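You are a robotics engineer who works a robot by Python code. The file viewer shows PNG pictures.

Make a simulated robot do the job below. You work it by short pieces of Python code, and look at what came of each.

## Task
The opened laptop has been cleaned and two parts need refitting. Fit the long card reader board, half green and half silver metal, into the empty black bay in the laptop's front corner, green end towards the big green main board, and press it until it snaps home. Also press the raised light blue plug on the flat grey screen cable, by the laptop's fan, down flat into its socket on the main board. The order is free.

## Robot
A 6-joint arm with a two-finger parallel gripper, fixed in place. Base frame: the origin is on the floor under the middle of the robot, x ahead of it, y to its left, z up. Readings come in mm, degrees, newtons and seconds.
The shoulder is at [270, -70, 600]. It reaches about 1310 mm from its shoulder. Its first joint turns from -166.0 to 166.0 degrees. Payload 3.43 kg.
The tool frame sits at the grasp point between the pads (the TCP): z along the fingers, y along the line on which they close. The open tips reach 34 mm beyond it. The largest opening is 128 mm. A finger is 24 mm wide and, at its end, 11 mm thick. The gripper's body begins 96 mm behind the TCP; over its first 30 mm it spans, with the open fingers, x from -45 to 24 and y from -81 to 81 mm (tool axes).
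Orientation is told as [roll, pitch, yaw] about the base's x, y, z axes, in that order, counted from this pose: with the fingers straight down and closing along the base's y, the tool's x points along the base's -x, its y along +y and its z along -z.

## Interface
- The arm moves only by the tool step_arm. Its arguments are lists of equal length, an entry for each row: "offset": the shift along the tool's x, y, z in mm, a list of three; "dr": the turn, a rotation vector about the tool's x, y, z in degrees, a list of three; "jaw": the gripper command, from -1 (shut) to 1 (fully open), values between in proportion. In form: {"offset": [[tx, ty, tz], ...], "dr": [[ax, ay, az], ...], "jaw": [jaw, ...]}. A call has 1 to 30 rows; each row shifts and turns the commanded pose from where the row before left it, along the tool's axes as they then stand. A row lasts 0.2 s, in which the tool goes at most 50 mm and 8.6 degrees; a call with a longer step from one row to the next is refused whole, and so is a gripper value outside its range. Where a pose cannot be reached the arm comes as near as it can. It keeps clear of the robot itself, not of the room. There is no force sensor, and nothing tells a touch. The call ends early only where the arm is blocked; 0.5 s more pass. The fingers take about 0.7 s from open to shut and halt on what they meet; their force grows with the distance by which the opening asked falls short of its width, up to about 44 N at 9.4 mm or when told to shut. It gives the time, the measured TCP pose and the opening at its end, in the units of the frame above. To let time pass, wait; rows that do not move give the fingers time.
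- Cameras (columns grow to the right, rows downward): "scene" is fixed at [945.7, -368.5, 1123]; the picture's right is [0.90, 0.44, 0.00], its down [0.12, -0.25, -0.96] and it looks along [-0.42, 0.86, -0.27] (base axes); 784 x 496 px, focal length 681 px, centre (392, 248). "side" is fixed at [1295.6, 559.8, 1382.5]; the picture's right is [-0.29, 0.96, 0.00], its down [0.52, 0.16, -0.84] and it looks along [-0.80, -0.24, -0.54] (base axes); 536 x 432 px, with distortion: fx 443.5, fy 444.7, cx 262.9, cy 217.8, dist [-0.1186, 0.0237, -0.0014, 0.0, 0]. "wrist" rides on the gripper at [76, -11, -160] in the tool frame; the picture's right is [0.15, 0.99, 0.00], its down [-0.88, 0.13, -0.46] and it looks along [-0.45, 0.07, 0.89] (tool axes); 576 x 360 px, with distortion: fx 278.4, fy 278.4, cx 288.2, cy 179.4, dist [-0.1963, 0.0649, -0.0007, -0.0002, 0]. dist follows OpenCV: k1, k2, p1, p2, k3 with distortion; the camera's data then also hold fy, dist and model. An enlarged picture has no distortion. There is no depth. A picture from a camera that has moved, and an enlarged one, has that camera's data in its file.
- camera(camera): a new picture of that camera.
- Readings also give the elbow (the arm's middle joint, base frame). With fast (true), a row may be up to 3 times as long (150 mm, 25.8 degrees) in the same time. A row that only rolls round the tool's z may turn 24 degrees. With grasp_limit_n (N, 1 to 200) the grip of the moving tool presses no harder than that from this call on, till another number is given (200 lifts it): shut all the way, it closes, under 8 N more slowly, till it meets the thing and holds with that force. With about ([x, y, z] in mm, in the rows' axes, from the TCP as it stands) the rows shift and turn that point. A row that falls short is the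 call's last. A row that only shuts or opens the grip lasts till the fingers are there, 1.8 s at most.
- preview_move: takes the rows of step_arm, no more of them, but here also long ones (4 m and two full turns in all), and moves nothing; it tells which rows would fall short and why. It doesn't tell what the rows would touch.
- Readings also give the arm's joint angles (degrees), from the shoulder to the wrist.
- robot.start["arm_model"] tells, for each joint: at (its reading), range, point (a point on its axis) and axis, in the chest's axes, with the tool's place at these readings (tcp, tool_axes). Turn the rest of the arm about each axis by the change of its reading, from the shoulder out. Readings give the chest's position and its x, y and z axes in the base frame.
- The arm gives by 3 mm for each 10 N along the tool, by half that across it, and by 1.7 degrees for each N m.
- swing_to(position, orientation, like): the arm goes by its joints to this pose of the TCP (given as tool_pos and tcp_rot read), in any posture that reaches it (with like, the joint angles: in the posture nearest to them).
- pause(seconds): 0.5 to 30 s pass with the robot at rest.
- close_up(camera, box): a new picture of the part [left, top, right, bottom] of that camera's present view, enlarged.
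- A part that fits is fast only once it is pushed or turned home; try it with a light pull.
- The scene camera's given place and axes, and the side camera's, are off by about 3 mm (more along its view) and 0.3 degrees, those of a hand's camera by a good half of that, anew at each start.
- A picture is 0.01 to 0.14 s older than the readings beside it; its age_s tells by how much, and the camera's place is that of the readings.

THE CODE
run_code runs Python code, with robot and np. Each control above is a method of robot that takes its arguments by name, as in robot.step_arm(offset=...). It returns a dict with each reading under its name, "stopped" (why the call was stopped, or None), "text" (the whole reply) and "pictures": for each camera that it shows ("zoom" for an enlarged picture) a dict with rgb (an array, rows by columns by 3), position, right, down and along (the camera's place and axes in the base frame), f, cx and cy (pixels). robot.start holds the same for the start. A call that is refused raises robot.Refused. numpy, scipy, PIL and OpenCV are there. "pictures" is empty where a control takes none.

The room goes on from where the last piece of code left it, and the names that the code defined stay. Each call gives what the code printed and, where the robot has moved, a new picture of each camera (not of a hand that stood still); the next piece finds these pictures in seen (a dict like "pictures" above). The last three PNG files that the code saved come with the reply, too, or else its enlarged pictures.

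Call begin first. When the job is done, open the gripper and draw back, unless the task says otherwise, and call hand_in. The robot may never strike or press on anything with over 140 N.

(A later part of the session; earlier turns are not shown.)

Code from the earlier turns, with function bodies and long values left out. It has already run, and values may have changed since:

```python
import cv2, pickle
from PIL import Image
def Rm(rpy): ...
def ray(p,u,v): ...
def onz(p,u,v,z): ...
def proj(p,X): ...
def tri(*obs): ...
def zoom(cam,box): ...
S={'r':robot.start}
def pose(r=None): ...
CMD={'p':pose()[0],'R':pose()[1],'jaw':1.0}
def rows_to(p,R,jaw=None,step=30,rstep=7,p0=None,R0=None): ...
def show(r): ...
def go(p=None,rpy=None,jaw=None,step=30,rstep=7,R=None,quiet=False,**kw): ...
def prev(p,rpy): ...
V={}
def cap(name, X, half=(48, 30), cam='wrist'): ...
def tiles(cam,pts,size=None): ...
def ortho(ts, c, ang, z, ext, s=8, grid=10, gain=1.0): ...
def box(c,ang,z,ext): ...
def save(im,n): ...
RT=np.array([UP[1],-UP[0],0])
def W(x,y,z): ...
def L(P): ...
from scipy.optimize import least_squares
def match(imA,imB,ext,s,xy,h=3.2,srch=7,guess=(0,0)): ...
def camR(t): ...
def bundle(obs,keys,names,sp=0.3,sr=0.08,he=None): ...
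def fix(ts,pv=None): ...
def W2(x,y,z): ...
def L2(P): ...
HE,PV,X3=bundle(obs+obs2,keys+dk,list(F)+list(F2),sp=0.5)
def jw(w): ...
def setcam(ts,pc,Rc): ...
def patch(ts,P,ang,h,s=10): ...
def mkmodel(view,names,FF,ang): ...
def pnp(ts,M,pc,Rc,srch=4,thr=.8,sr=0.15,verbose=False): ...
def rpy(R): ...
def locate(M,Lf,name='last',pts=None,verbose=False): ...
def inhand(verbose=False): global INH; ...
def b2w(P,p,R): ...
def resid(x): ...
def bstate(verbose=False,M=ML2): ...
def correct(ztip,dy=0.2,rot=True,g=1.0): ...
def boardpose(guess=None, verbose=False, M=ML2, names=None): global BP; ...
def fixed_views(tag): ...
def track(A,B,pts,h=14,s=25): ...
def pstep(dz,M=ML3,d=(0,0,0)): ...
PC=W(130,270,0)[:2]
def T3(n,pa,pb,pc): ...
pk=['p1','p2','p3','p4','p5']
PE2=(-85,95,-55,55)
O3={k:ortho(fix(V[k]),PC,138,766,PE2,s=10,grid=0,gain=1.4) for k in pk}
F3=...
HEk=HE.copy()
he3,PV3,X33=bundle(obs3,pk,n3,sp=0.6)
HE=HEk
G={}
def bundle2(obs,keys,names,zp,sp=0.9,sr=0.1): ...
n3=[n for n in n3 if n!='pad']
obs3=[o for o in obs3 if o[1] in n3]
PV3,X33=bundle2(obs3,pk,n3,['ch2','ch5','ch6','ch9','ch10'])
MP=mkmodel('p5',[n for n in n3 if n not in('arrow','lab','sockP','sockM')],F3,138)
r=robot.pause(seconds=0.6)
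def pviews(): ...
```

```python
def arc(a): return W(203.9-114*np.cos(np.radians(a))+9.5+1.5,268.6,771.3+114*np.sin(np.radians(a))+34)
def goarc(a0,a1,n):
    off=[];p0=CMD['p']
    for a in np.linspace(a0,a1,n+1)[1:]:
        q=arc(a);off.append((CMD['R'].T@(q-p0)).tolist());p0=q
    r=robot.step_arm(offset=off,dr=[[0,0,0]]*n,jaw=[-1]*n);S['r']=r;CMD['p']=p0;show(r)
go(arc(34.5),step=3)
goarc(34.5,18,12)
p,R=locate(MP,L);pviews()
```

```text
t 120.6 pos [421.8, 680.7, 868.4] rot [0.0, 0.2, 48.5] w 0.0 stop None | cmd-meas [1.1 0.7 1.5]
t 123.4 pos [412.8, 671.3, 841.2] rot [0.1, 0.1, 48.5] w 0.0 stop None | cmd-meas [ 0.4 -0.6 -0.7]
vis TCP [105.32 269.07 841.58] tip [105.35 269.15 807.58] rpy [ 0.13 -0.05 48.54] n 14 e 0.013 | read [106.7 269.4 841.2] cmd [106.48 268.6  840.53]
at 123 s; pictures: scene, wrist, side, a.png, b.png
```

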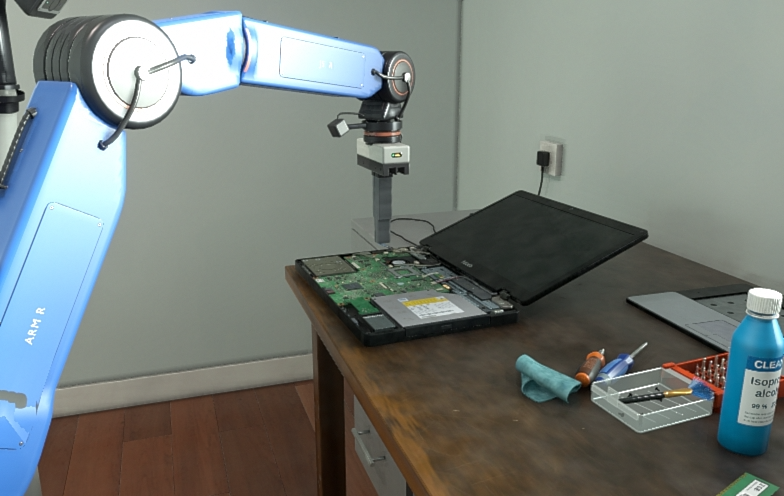

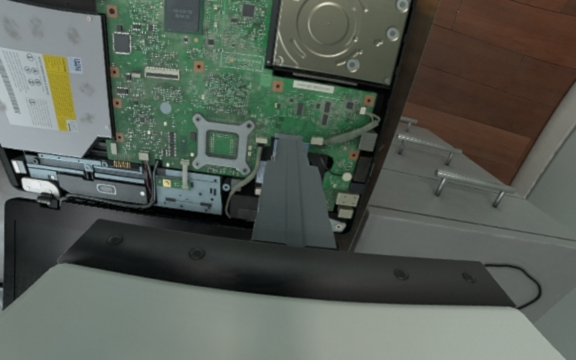

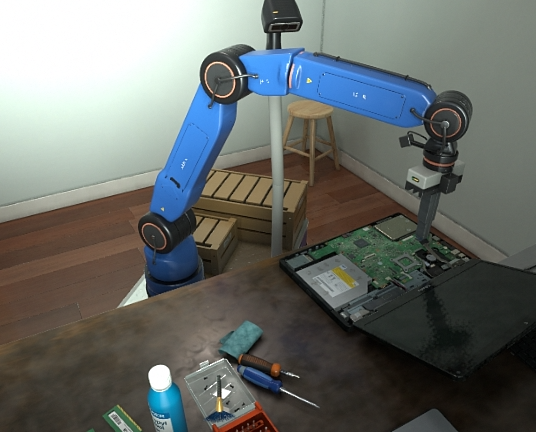

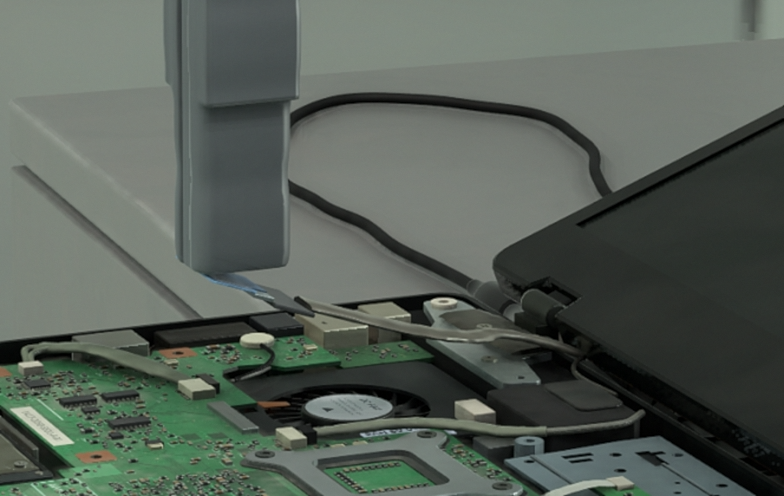

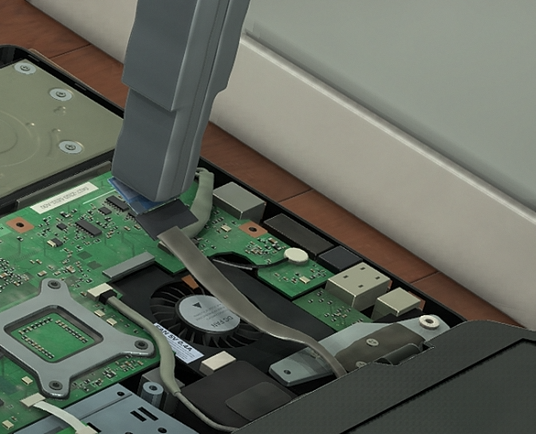

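```python
goarc(18,3,12)
p,R=locate(MP,L)
def qstep(dz,d=(0,0,0)):
    go(CMD['p']+[0,0,-dz]+np.array(d),step=2,quiet=True);p,R=locate(MP,L);print('   give %.2f'%(p[2]-CMD['p'][2]))
qstep(2,RT*1.5)
for i in range(3): qstep(1.5)
pviews()
```

```text
t 126.1 pos [409.2, 667.1, 811.5] rot [0.1, 0.1, 48.5] w 0.0 stop None | cmd-meas [ 0.4 -0.5 -0.2]
vis TCP [ 99.72 269.09 812.41] tip [ 99.72 269.18 778.41] rpy [ 0.14 -0.01 48.53] n 13 e 0.012 | read [101.1 269.2 811.5] cmd [101.06 268.6  811.27]
vis TCP [101.17 269.49 808.78] tip [101.16 269.55 774.78] rpy [ 0.1   0.03 48.53] n 14 e 0.012 | read [102.  269.5 807.6] cmd [102.56 268.6  809.27]
   give -0.48
vis TCP [101.28 269.74 807.94] tip [101.26 269.82 773.94] rpy [ 0.14  0.05 48.54] n 13 e 0.016 | read [102.4 269.4 807. ] cmd [102.56 268.6  807.77]
   give 0.17
vis TCP [101.25 269.32 806.58] tip [101.23 269.39 772.58] rpy [ 0.11  0.02 48.53] n 14 e 0.011 | read [101.5 270.1 804.8] cmd [102.56 268.6  806.27]
   give 0.31
vis TCP [101.42 269.71 805.33] tip [101.39 269.75 771.33] rpy [ 0.07  0.05 48.52] n 14 e 0.015 | read [102.6 269.9 805. ] cmd [102.56 268.6  804.77]
   give 0.56
at 128 s; pictures: scene, wrist, side, a.png, b.png
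```

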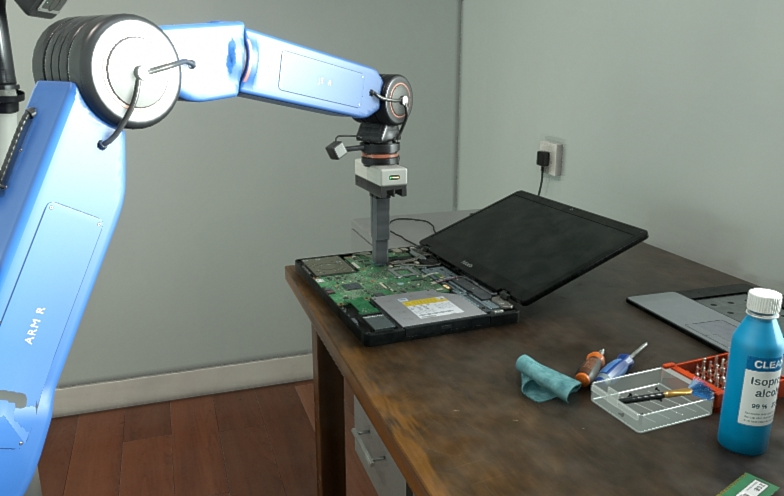

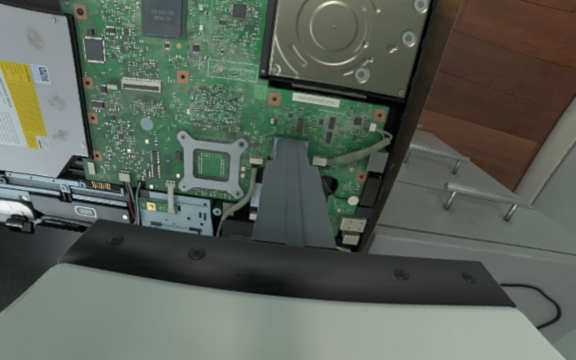

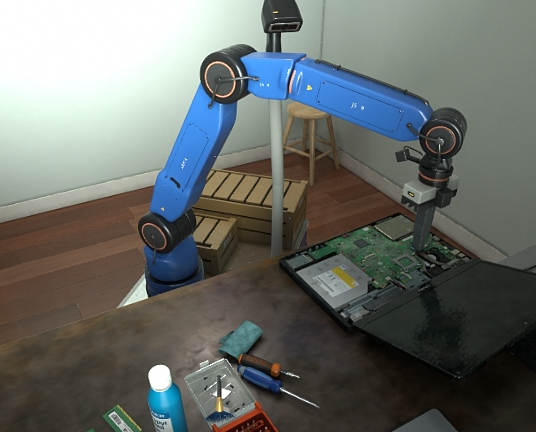

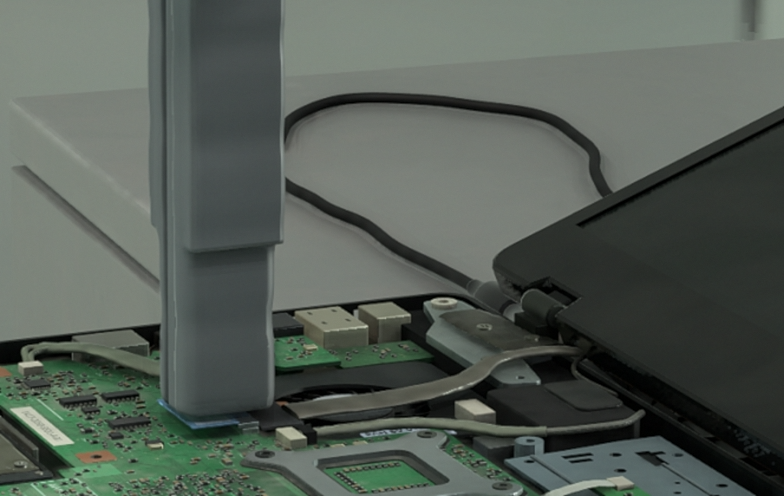

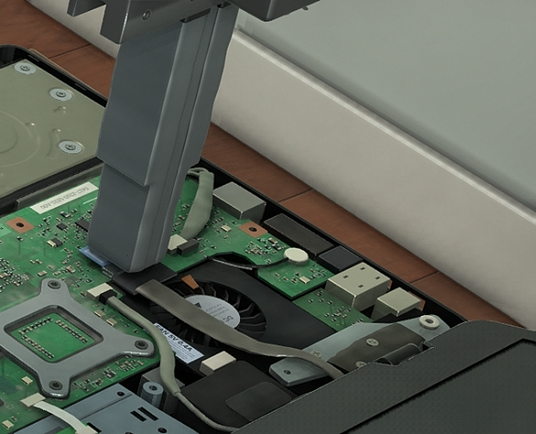

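```python
for i in range(4): qstep(1.5)
pviews();V['pdown']=V['psc']
```

```text
vis TCP [101.23 269.42 804.37] tip [101.2  269.51 770.37] rpy [ 0.14  0.03 48.54] n 14 e 0.015 | read [102.8 269.5 803.5] cmd [102.56 268.6  803.27]
   give 1.11
vis TCP [101.45 269.26 804.38] tip [101.39 269.34 770.37] rpy [ 0.15  0.1  48.53] n 14 e 0.015 | read [103.1 269.4 803.5] cmd [102.56 268.6  801.77]
   give 2.61
vis TCP [101.43 269.27 804.3 ] tip [101.4  269.34 770.3 ] rpy [ 0.12  0.04 48.52] n 14 e 0.015 | read [103.1 269.5 803.4] cmd [102.56 268.6  800.27]
   give 4.04
vis TCP [101.44 269.29 804.28] tip [101.42 269.35 770.28] rpy [ 0.11  0.04 48.52] n 14 e 0.015 | read [103.1 269.5 803.4] cmd [102.56 268.6  798.77]
   give 5.51
at 130 s; pictures: scene, wrist, side, a.png, b.png
```

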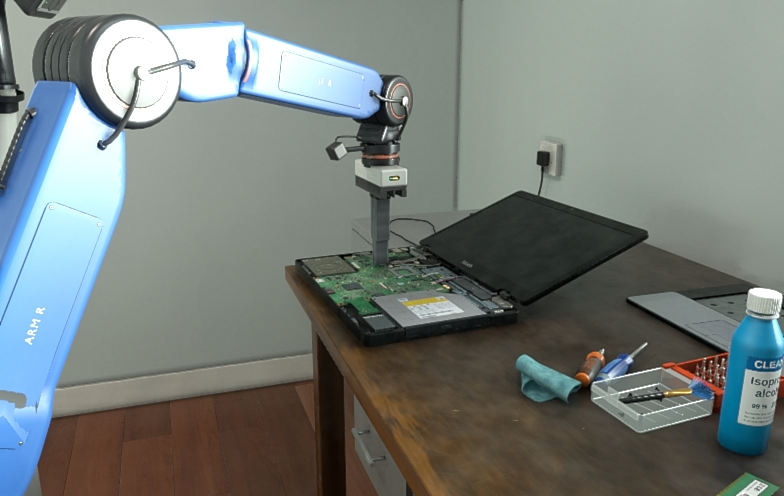

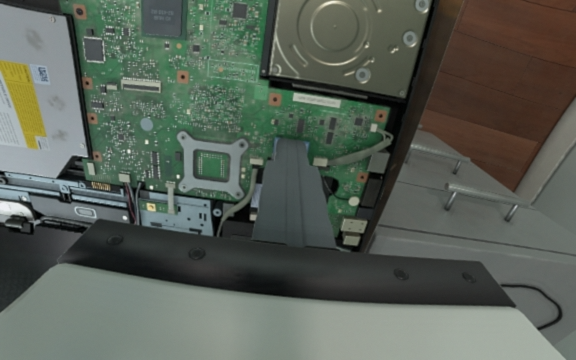

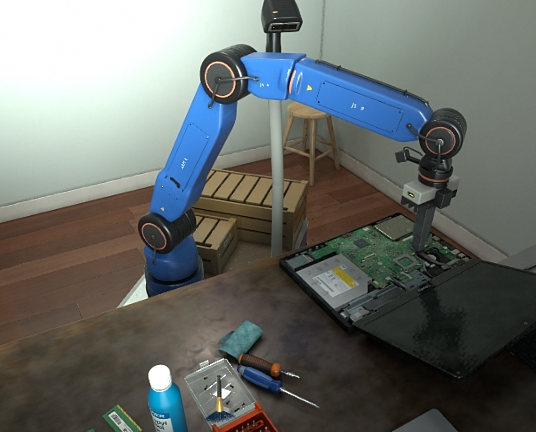

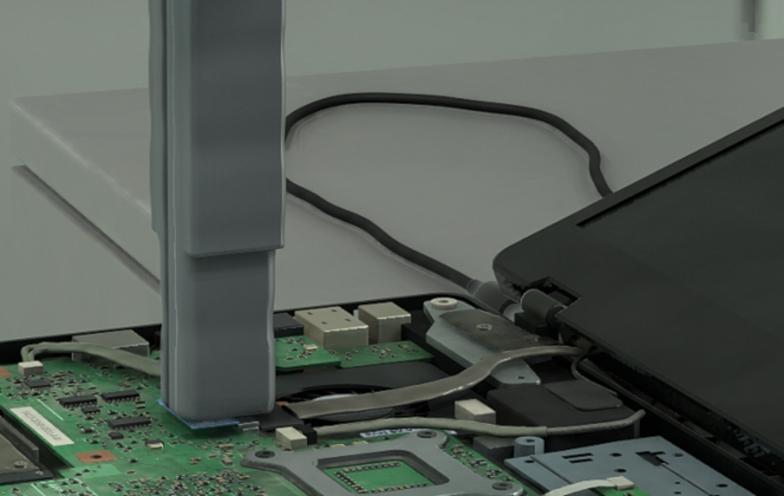

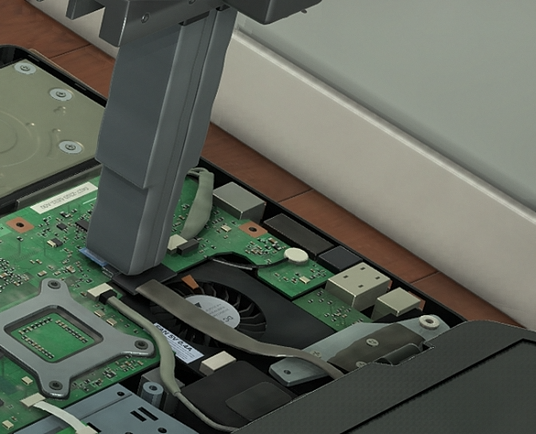

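```python
qstep(-8);qstep(-12)
r=robot.pause(seconds=2);S['r']=r
pviews()
print(track(V['pdown']['rgb'],V['psc']['rgb'],{'cable':(400,396),'bend':(490,360),'plugrear':(290,410),'tabcorner':(205,427),'ref':(290,438)},h=9,s=20))
```

```text
vis TCP [100.42 269.04 807.56] tip [100.4  269.11 773.56] rpy [ 0.12  0.03 48.53] n 14 e 0.012 | read [100.3 269.4 805.7] cmd [102.56 268.6  806.77]
   give 0.79
vis TCP [101.12 268.36 818.88] tip [101.12 268.46 784.88] rpy [ 0.16 -0.01 48.55] n 14 e 0.011 | read [102.3 268.9 818.4] cmd [102.56 268.6  818.77]
   give 0.11
{'cable': (-0.4, -0.0), 'bend': (0.1, -0.1), 'plugrear': (0.1, 0.2), 'tabcorner': (19.0, -3.9), 'ref': (-0.0, -0.0)}
at 135 s; pictures: scene, wrist, side, a.png, b.png
```

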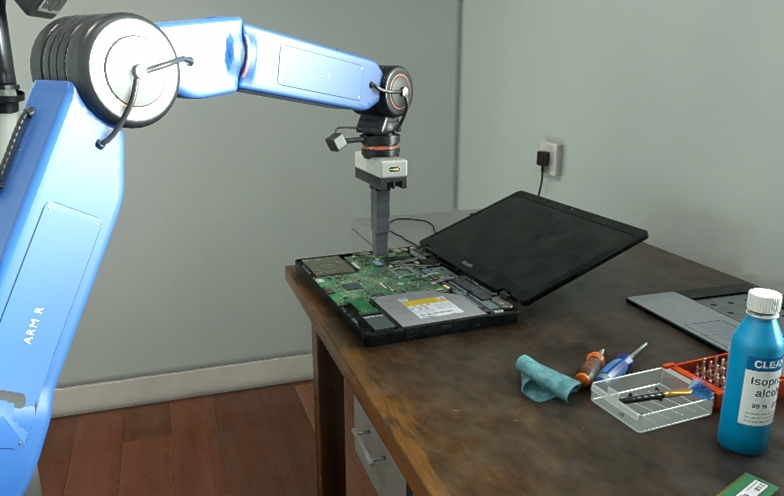

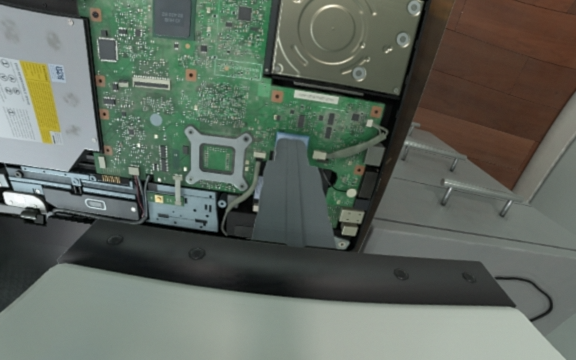

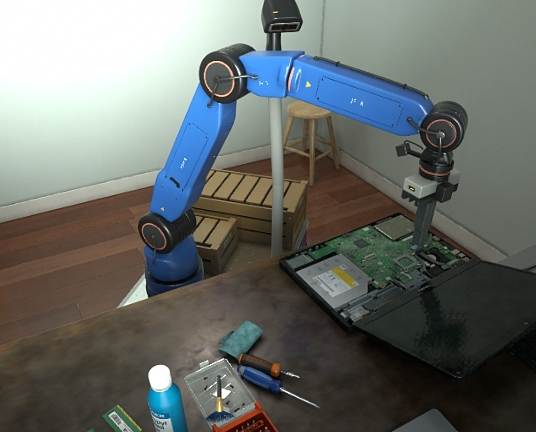

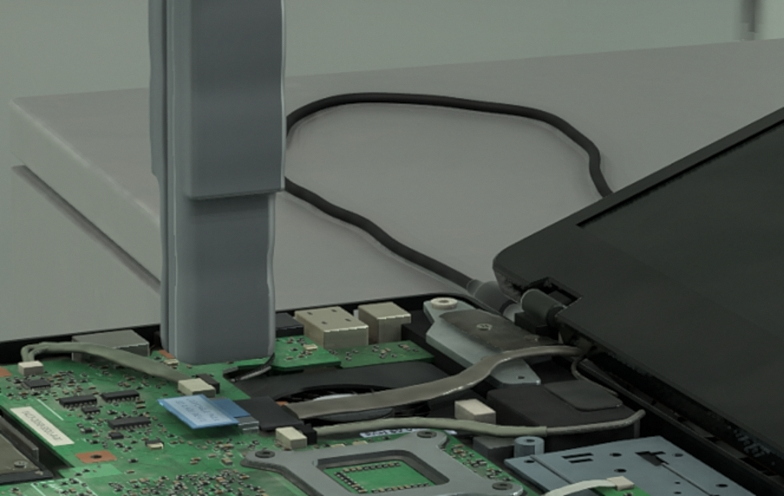

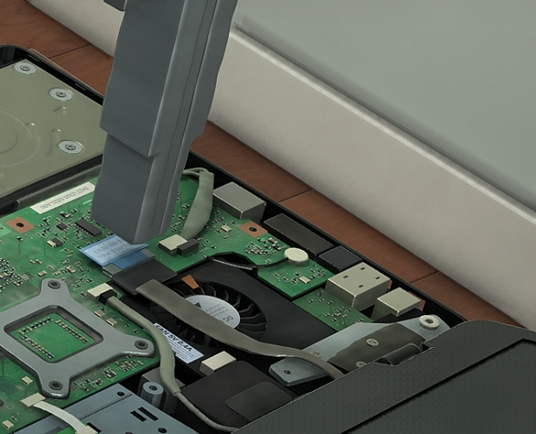

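```python
go(CMD['p']+[0,0,30],step=10)
go(jaw=1);r=robot.pause(seconds=0.6);S['r']=r
go(W(105,240,850),[0,0,100],step=10)
p,R=locate(MP,L,pts=box(PC,138,768,(-70,30,-45,50)))
o1=ortho(V['last'],PC,138,770.3,(-65,30,-35,35),s=8,gain=1.4);V['q1']=V['last']
go(W(95,270,850),[0,0,48.5],step=10)
p,R=locate(MP,L,pts=box(PC,138,768,(-70,30,-45,50)))
o2=ortho(V['last'],PC,138,770.3,(-65,30,-35,35),s=8,gain=1.4)
save(np.hstack([o1,o2]),'a.png')
save(zoom('scene',[365,250,410,278])['rgb'],'b.png')
```

```text
t 135.7 pos [410.5, 667.4, 848.3] rot [0.1, 0.1, 48.5] w 0.0 stop None | cmd-meas [0.1 0.3 0.5]
t 136.9 pos [410.2, 667.3, 848.0] rot [0.0, 0.2, 48.5] w 127.9 stop None | cmd-meas [0.4 0.4 0.8]
t 139.6 pos [434.3, 650.6, 850.0] rot [-0.1, -0.3, 100.1] w 127.9 stop None | cmd-meas [-0.8 -0.2  0. ]
vis TCP [103.36 239.6  850.84] tip [103.44 239.63 816.84] rpy [ -0.08  -0.11 100.11] n 14 e 0.027 | read [105.7 239.5 850. ] cmd [105. 240. 850.]
t 141.7 pos [403.9, 663.1, 849.1] rot [0.0, 0.0, 48.5] w 127.9 stop None | cmd-meas [ 0.6 -0.   0.9]
vis TCP [ 93.24 270.86 849.8 ] tip [ 93.25 270.84 815.8 ] rpy [-0.03 -0.01 48.36] n 14 e 0.007 | read [ 94.6 270.5 849.1] cmd [ 95. 270. 850.]
at 142 s; pictures: scene, wrist, side, a.png, b.png
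```

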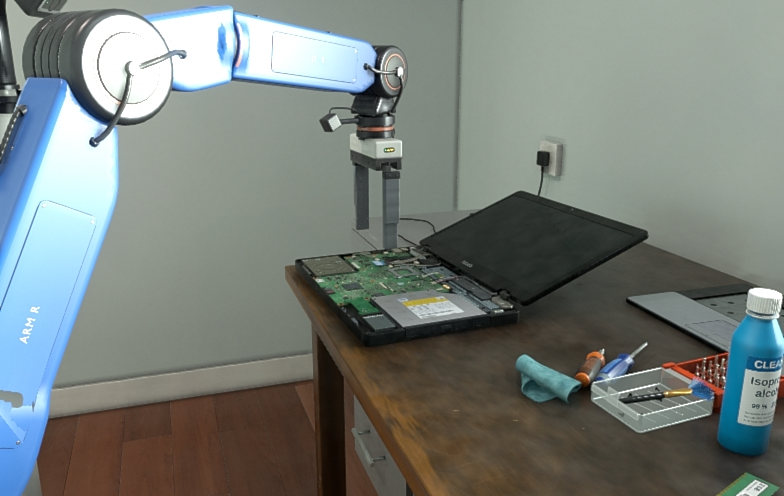

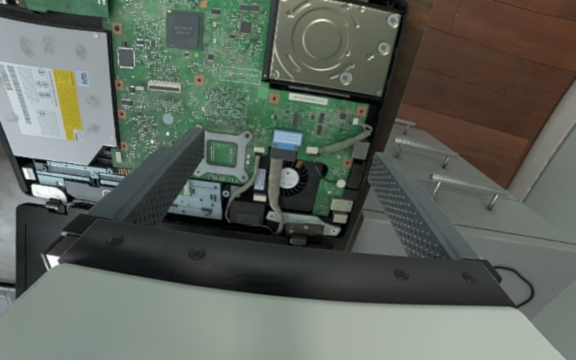

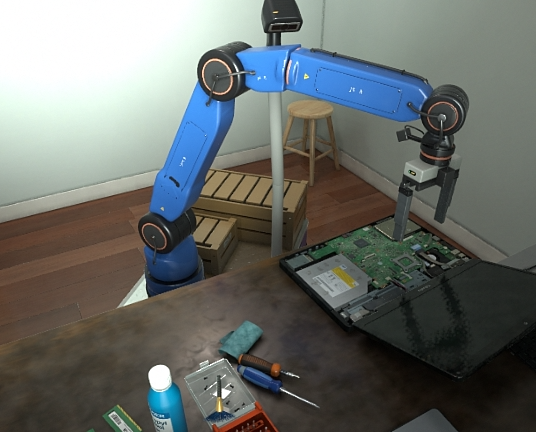

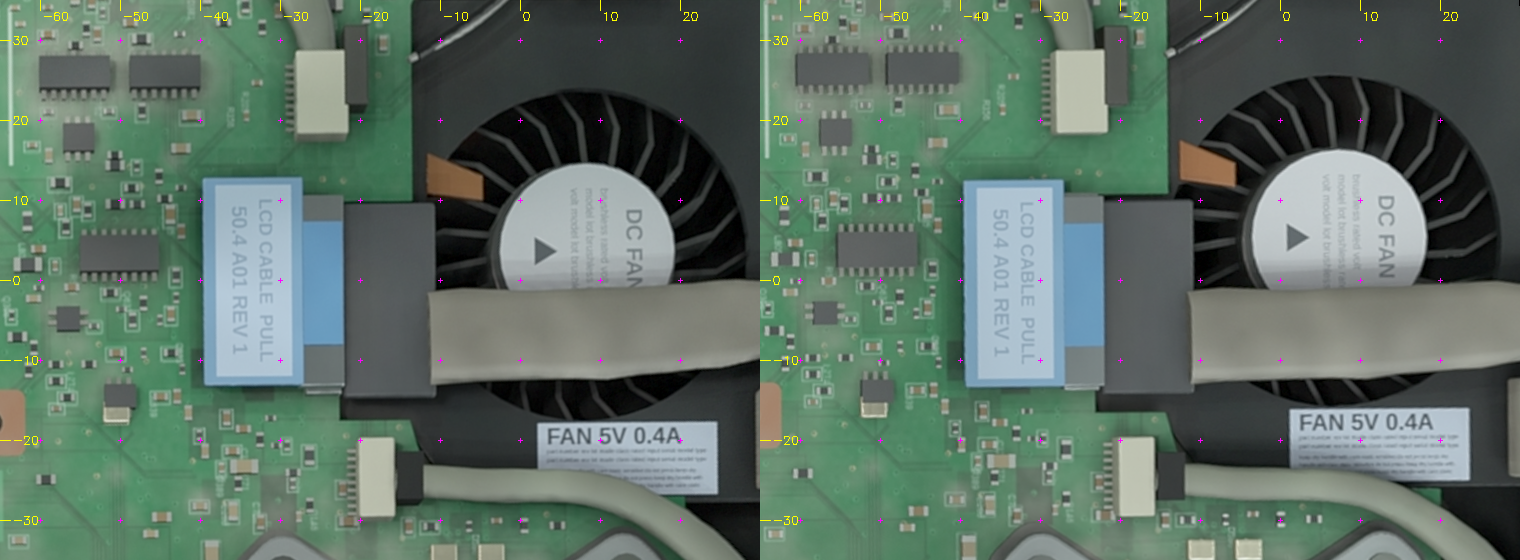

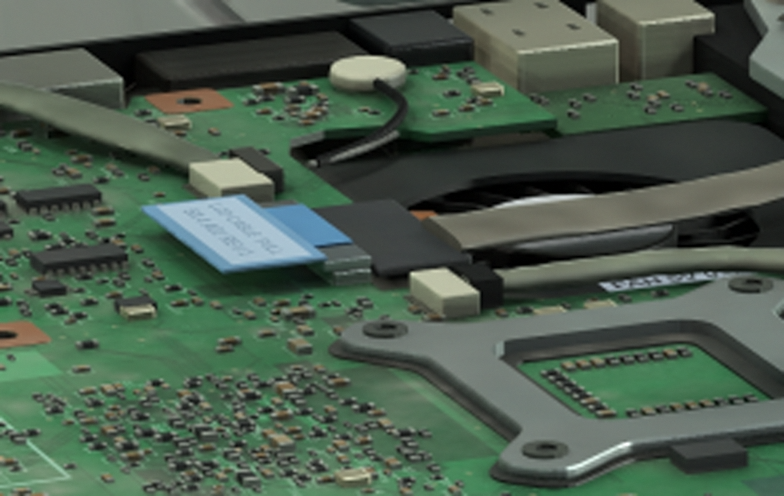

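```python
import glob,os
fs=sorted(glob.glob('*_zoom.png'))
big=[f for f in fs if int(f.split('_')[0])>388 and Image.open(f).size==V['pdown']['rgb'].shape[1::-1]]
print(big)
ims=[np.array(Image.open(f).convert('RGB')) for f in big]
for f,im in zip(big,ims):
    print(f,track(V['pdown']['rgb'],im,{'cable':(400,396),'plugrear':(290,410),'finger':(235,250),'tabL':(160,403),'ref':(290,438)},h=8,s=8))
save(np.vstack([cv2.resize(im[370:460,140:400],None,fx=4,fy=4,interpolation=cv2.INTER_CUBIC) for im in ims[2:5]]),'a.png')
```

```text
[]
Traceback (most recent call last):
  File "code41", line 9, in <module>
    save(np.vstack([cv2.resize(im[370:460,140:400],None,fx=4,fy=4,interpolation=cv2.INTER_CUBIC) for im in ims[2:5]]),'a.png')
         ~~~~~~~~~^^^^^^^^^^^^^^^^^^^^^^^^^^^^^^^^^^^^^^^^^^^^^^^^^^^^^^^^^^^^^^^^^^^^^^^^^^^^^^^^^^^^^^^^^^^^^^^^^^^
ValueError: need at least one array to concatenate
at 142 s; pictures: none, as the robot has not moved
```

```python
before=zoom('scene',[355,205,455,275])['rgb']
go(jaw=-1);r=robot.pause(seconds=0.6);S['r']=r
go(W(106.5,268.4,812),step=8,quiet=True);p,R=locate(MP,L)
for dz in (5,3,3,3,1.5): qstep(dz)
qstep(-10);qstep(-25)
go(jaw=1);r=robot.pause(seconds=1.5);S['r']=r
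after=zoom('scene',[355,205,455,275])['rgb']
print(track(before,after,{'cable':(400,396),'plugrear':(290,410),'tabL':(163,403),'tab':(200,412),'ref':(290,438)},h=9,s=10))
save(np.vstack([cv2.resize(im[370:460,140:400],None,fx=4,fy=4,interpolation=cv2.INTER_CUBIC) for im in (before,after)]),'a.png')
```

```text
t 146.2 pos [403.8, 663.2, 849.5] rot [-0.1, 0.2, 48.4] w 0.1 stop None | cmd-meas [ 0.7 -0.1  0.5]
vis TCP [105.12 268.65 813.87] tip [105.06 268.66 779.87] rpy [ 0.    0.11 48.36] n 13 e 0.014 | read [106.4 267.8 812.9] cmd [106.5 268.4 812. ]
vis TCP [106.19 269.74 807.78] tip [106.12 269.73 773.78] rpy [-0.01  0.12 48.36] n 13 e 0.011 | read [106.1 269.4 807.8] cmd [106.5 268.4 807. ]
   give 0.78
vis TCP [105.19 269.78 805.01] tip [105.09 269.75 771.01] rpy [-0.04  0.16 48.36] n 14 e 0.014 | read [106.5 270.3 804.6] cmd [106.5 268.4 804. ]
   give 1.01
vis TCP [105.24 269.85 804.38] tip [105.21 269.91 770.38] rpy [ 0.1   0.05 48.38] n 14 e 0.015 | read [106.8 270.4 803.6] cmd [106.5 268.4 801. ]
   give 3.38
vis TCP [105.23 269.79 804.27] tip [105.25 269.92 770.27] rpy [ 0.22 -0.02 48.37] n 14 e 0.015 | read [106.7 270.3 803.6] cmd [106.5 268.4 798. ]
   give 6.27
vis TCP [105.25 269.8  804.2 ] tip [105.25 269.93 770.2 ] rpy [ 0.2   0.   48.37] n 14 e 0.017 | read [106.8 270.4 803.5] cmd [106.5 268.4 796.5]
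   give 7.70
vis TCP [105.37 269.56 807.71] tip [105.3  269.57 773.71] rpy [ 0.01  0.12 48.36] n 13 e 0.014 | read [106.1 270.  807.5] cmd [106.5 268.4 806.5]
   give 1.21
vis TCP [105.16 268.94 831.03] tip [105.08 268.94 797.02] rpy [-0.01  0.14 48.38] n 14 e 0.009 | read [106.2 269.5 829.1] cmd [106.5 268.4 831.5]
   give -0.47
t 157.4 pos [412.6, 671.2, 828.9] rot [0.2, 0.0, 48.3] w 127.6 stop None | cmd-meas [ 0.8 -0.7  2.6]
{'cable': (0.1, 0.1), 'plugrear': (-0.0, -0.0), 'tabL': (-0.0, 0.0), 'tab': (-0.0, 0.0), 'ref': (-0.0, -0.0)}
at 159 s; pictures: scene, wrist, side, a.png
```

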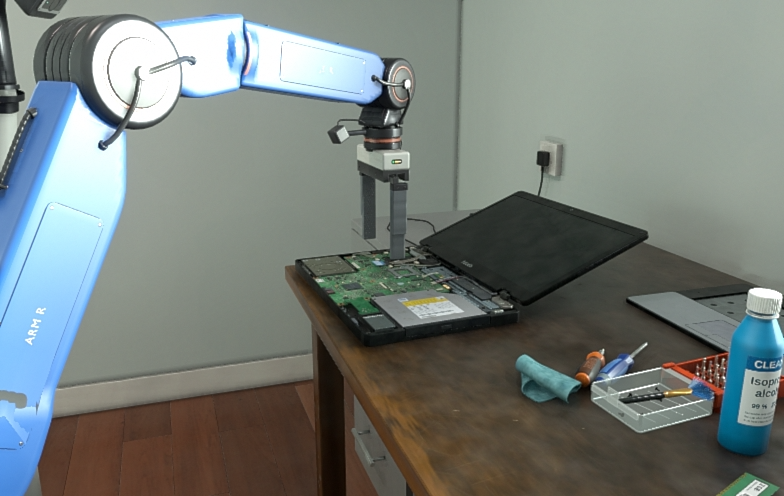

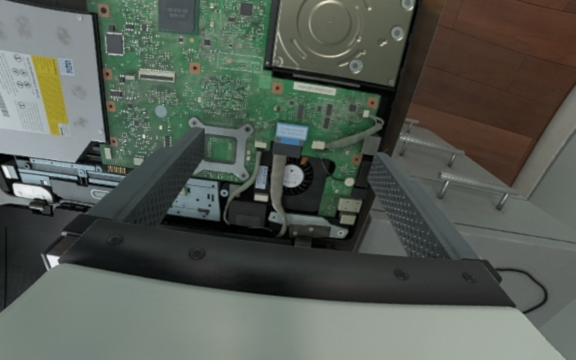

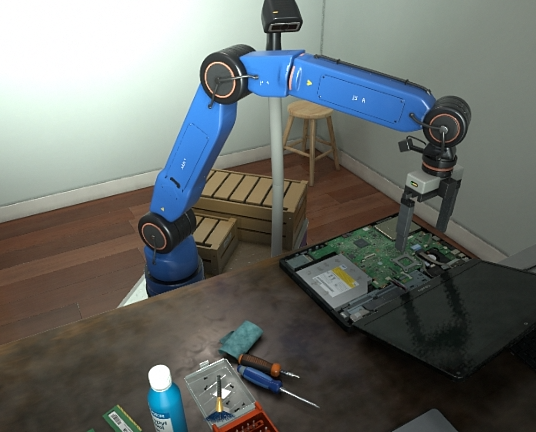

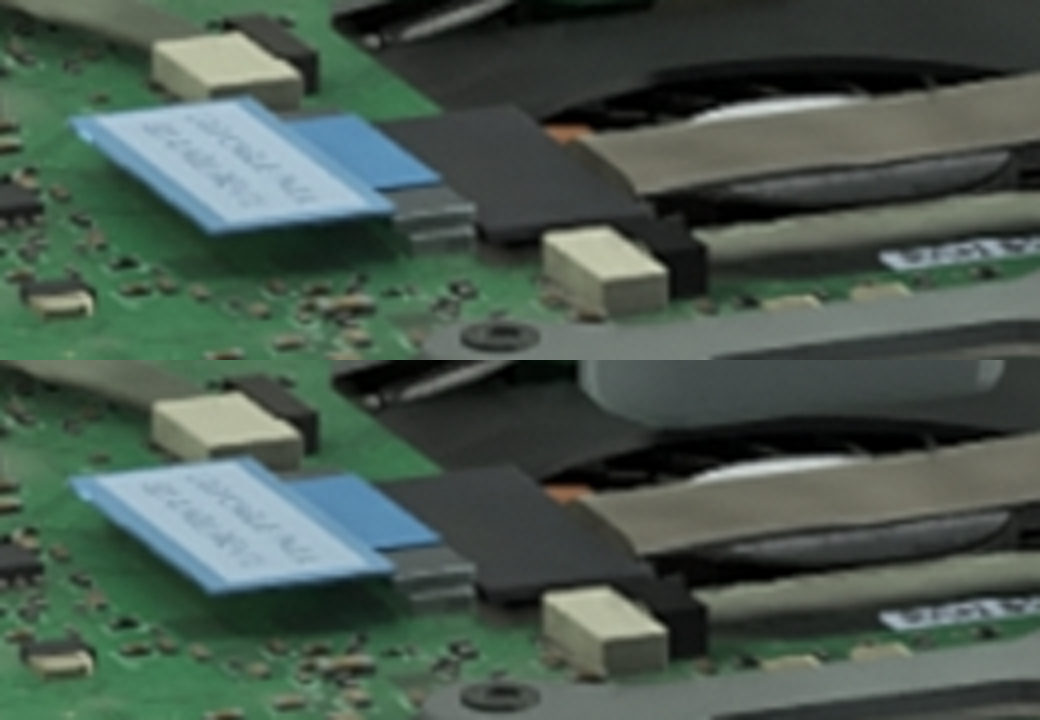

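```python
go(CMD['p']+[0,0,130],step=25)
go([300,500,1000],[0,0,0],step=30)
r=robot.pause(seconds=3);S['r']=r;show(r)
cur=zoom('scene',[330,288,420,345])
print(track(V['hovsc']['rgb'],cur['rgb'],{'endR':(516,312),'endL':(390,357),'cornR':(568,335),'pads':(197,95)}))
save(zoom('scene',[280,220,540,380])['rgb'],'a.png');save(zoom('side',[270,195,480,345])['rgb'],'b.png')
```

```text
t 160.6 pos [412.5, 669.9, 960.2] rot [0.3, 0.0, 48.3] w 127.6 stop None | cmd-meas [0.9 0.6 1.3]
t 162.5 pos [298.7, 500.6, 1001.1] rot [0.3, 0.3, 0.0] w 127.6 stop None | cmd-meas [ 1.3 -0.6 -1.1]
t 165.5 pos [298.9, 501.0, 1001.4] rot [0.2, 0.4, 0.2] w 127.6 stop None | cmd-meas [ 1.1 -1.  -1.4]
{'endR': (-0.0, -0.0), 'endL': (0.3, -0.1), 'cornR': (-0.0, 0.1), 'pads': (0.0, 0.0)}
at 165 s; pictures: scene, wrist, side, a.png, b.png
```

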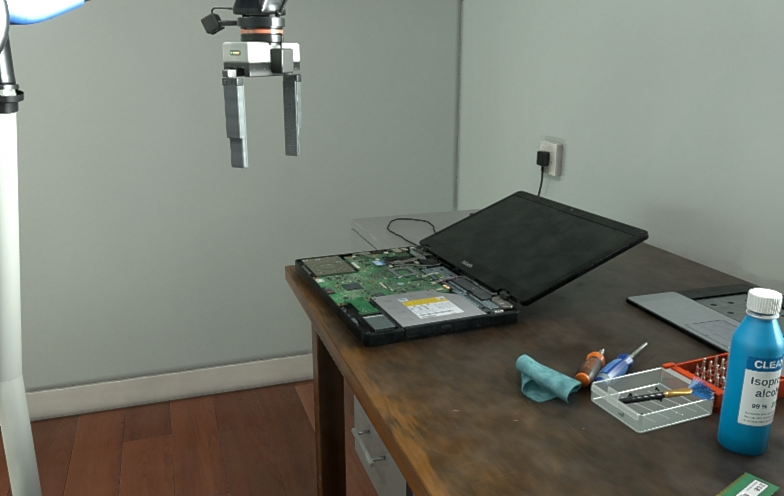

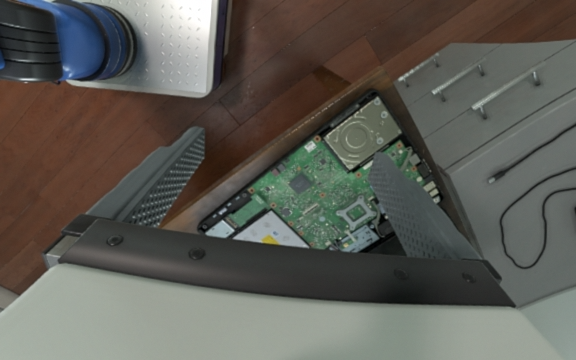

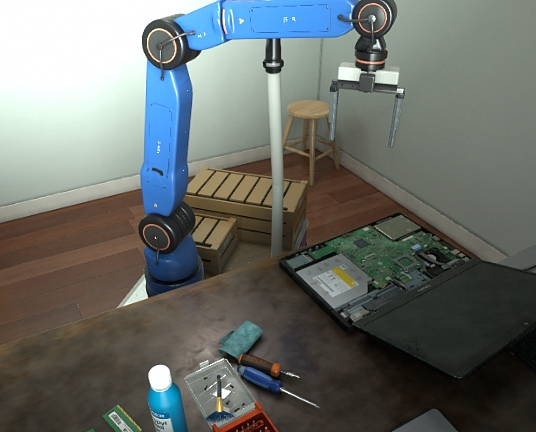

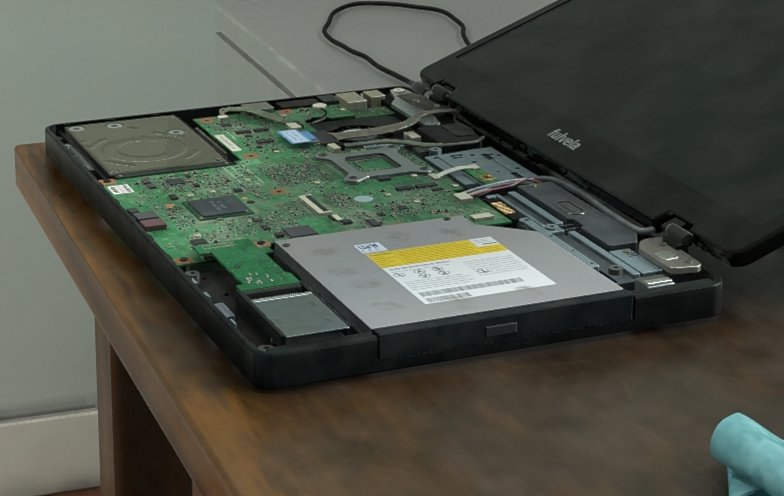

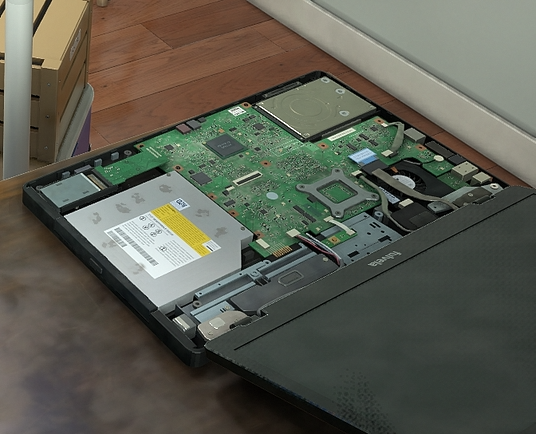

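Request:
hand_in()

```text
Handed in.
```

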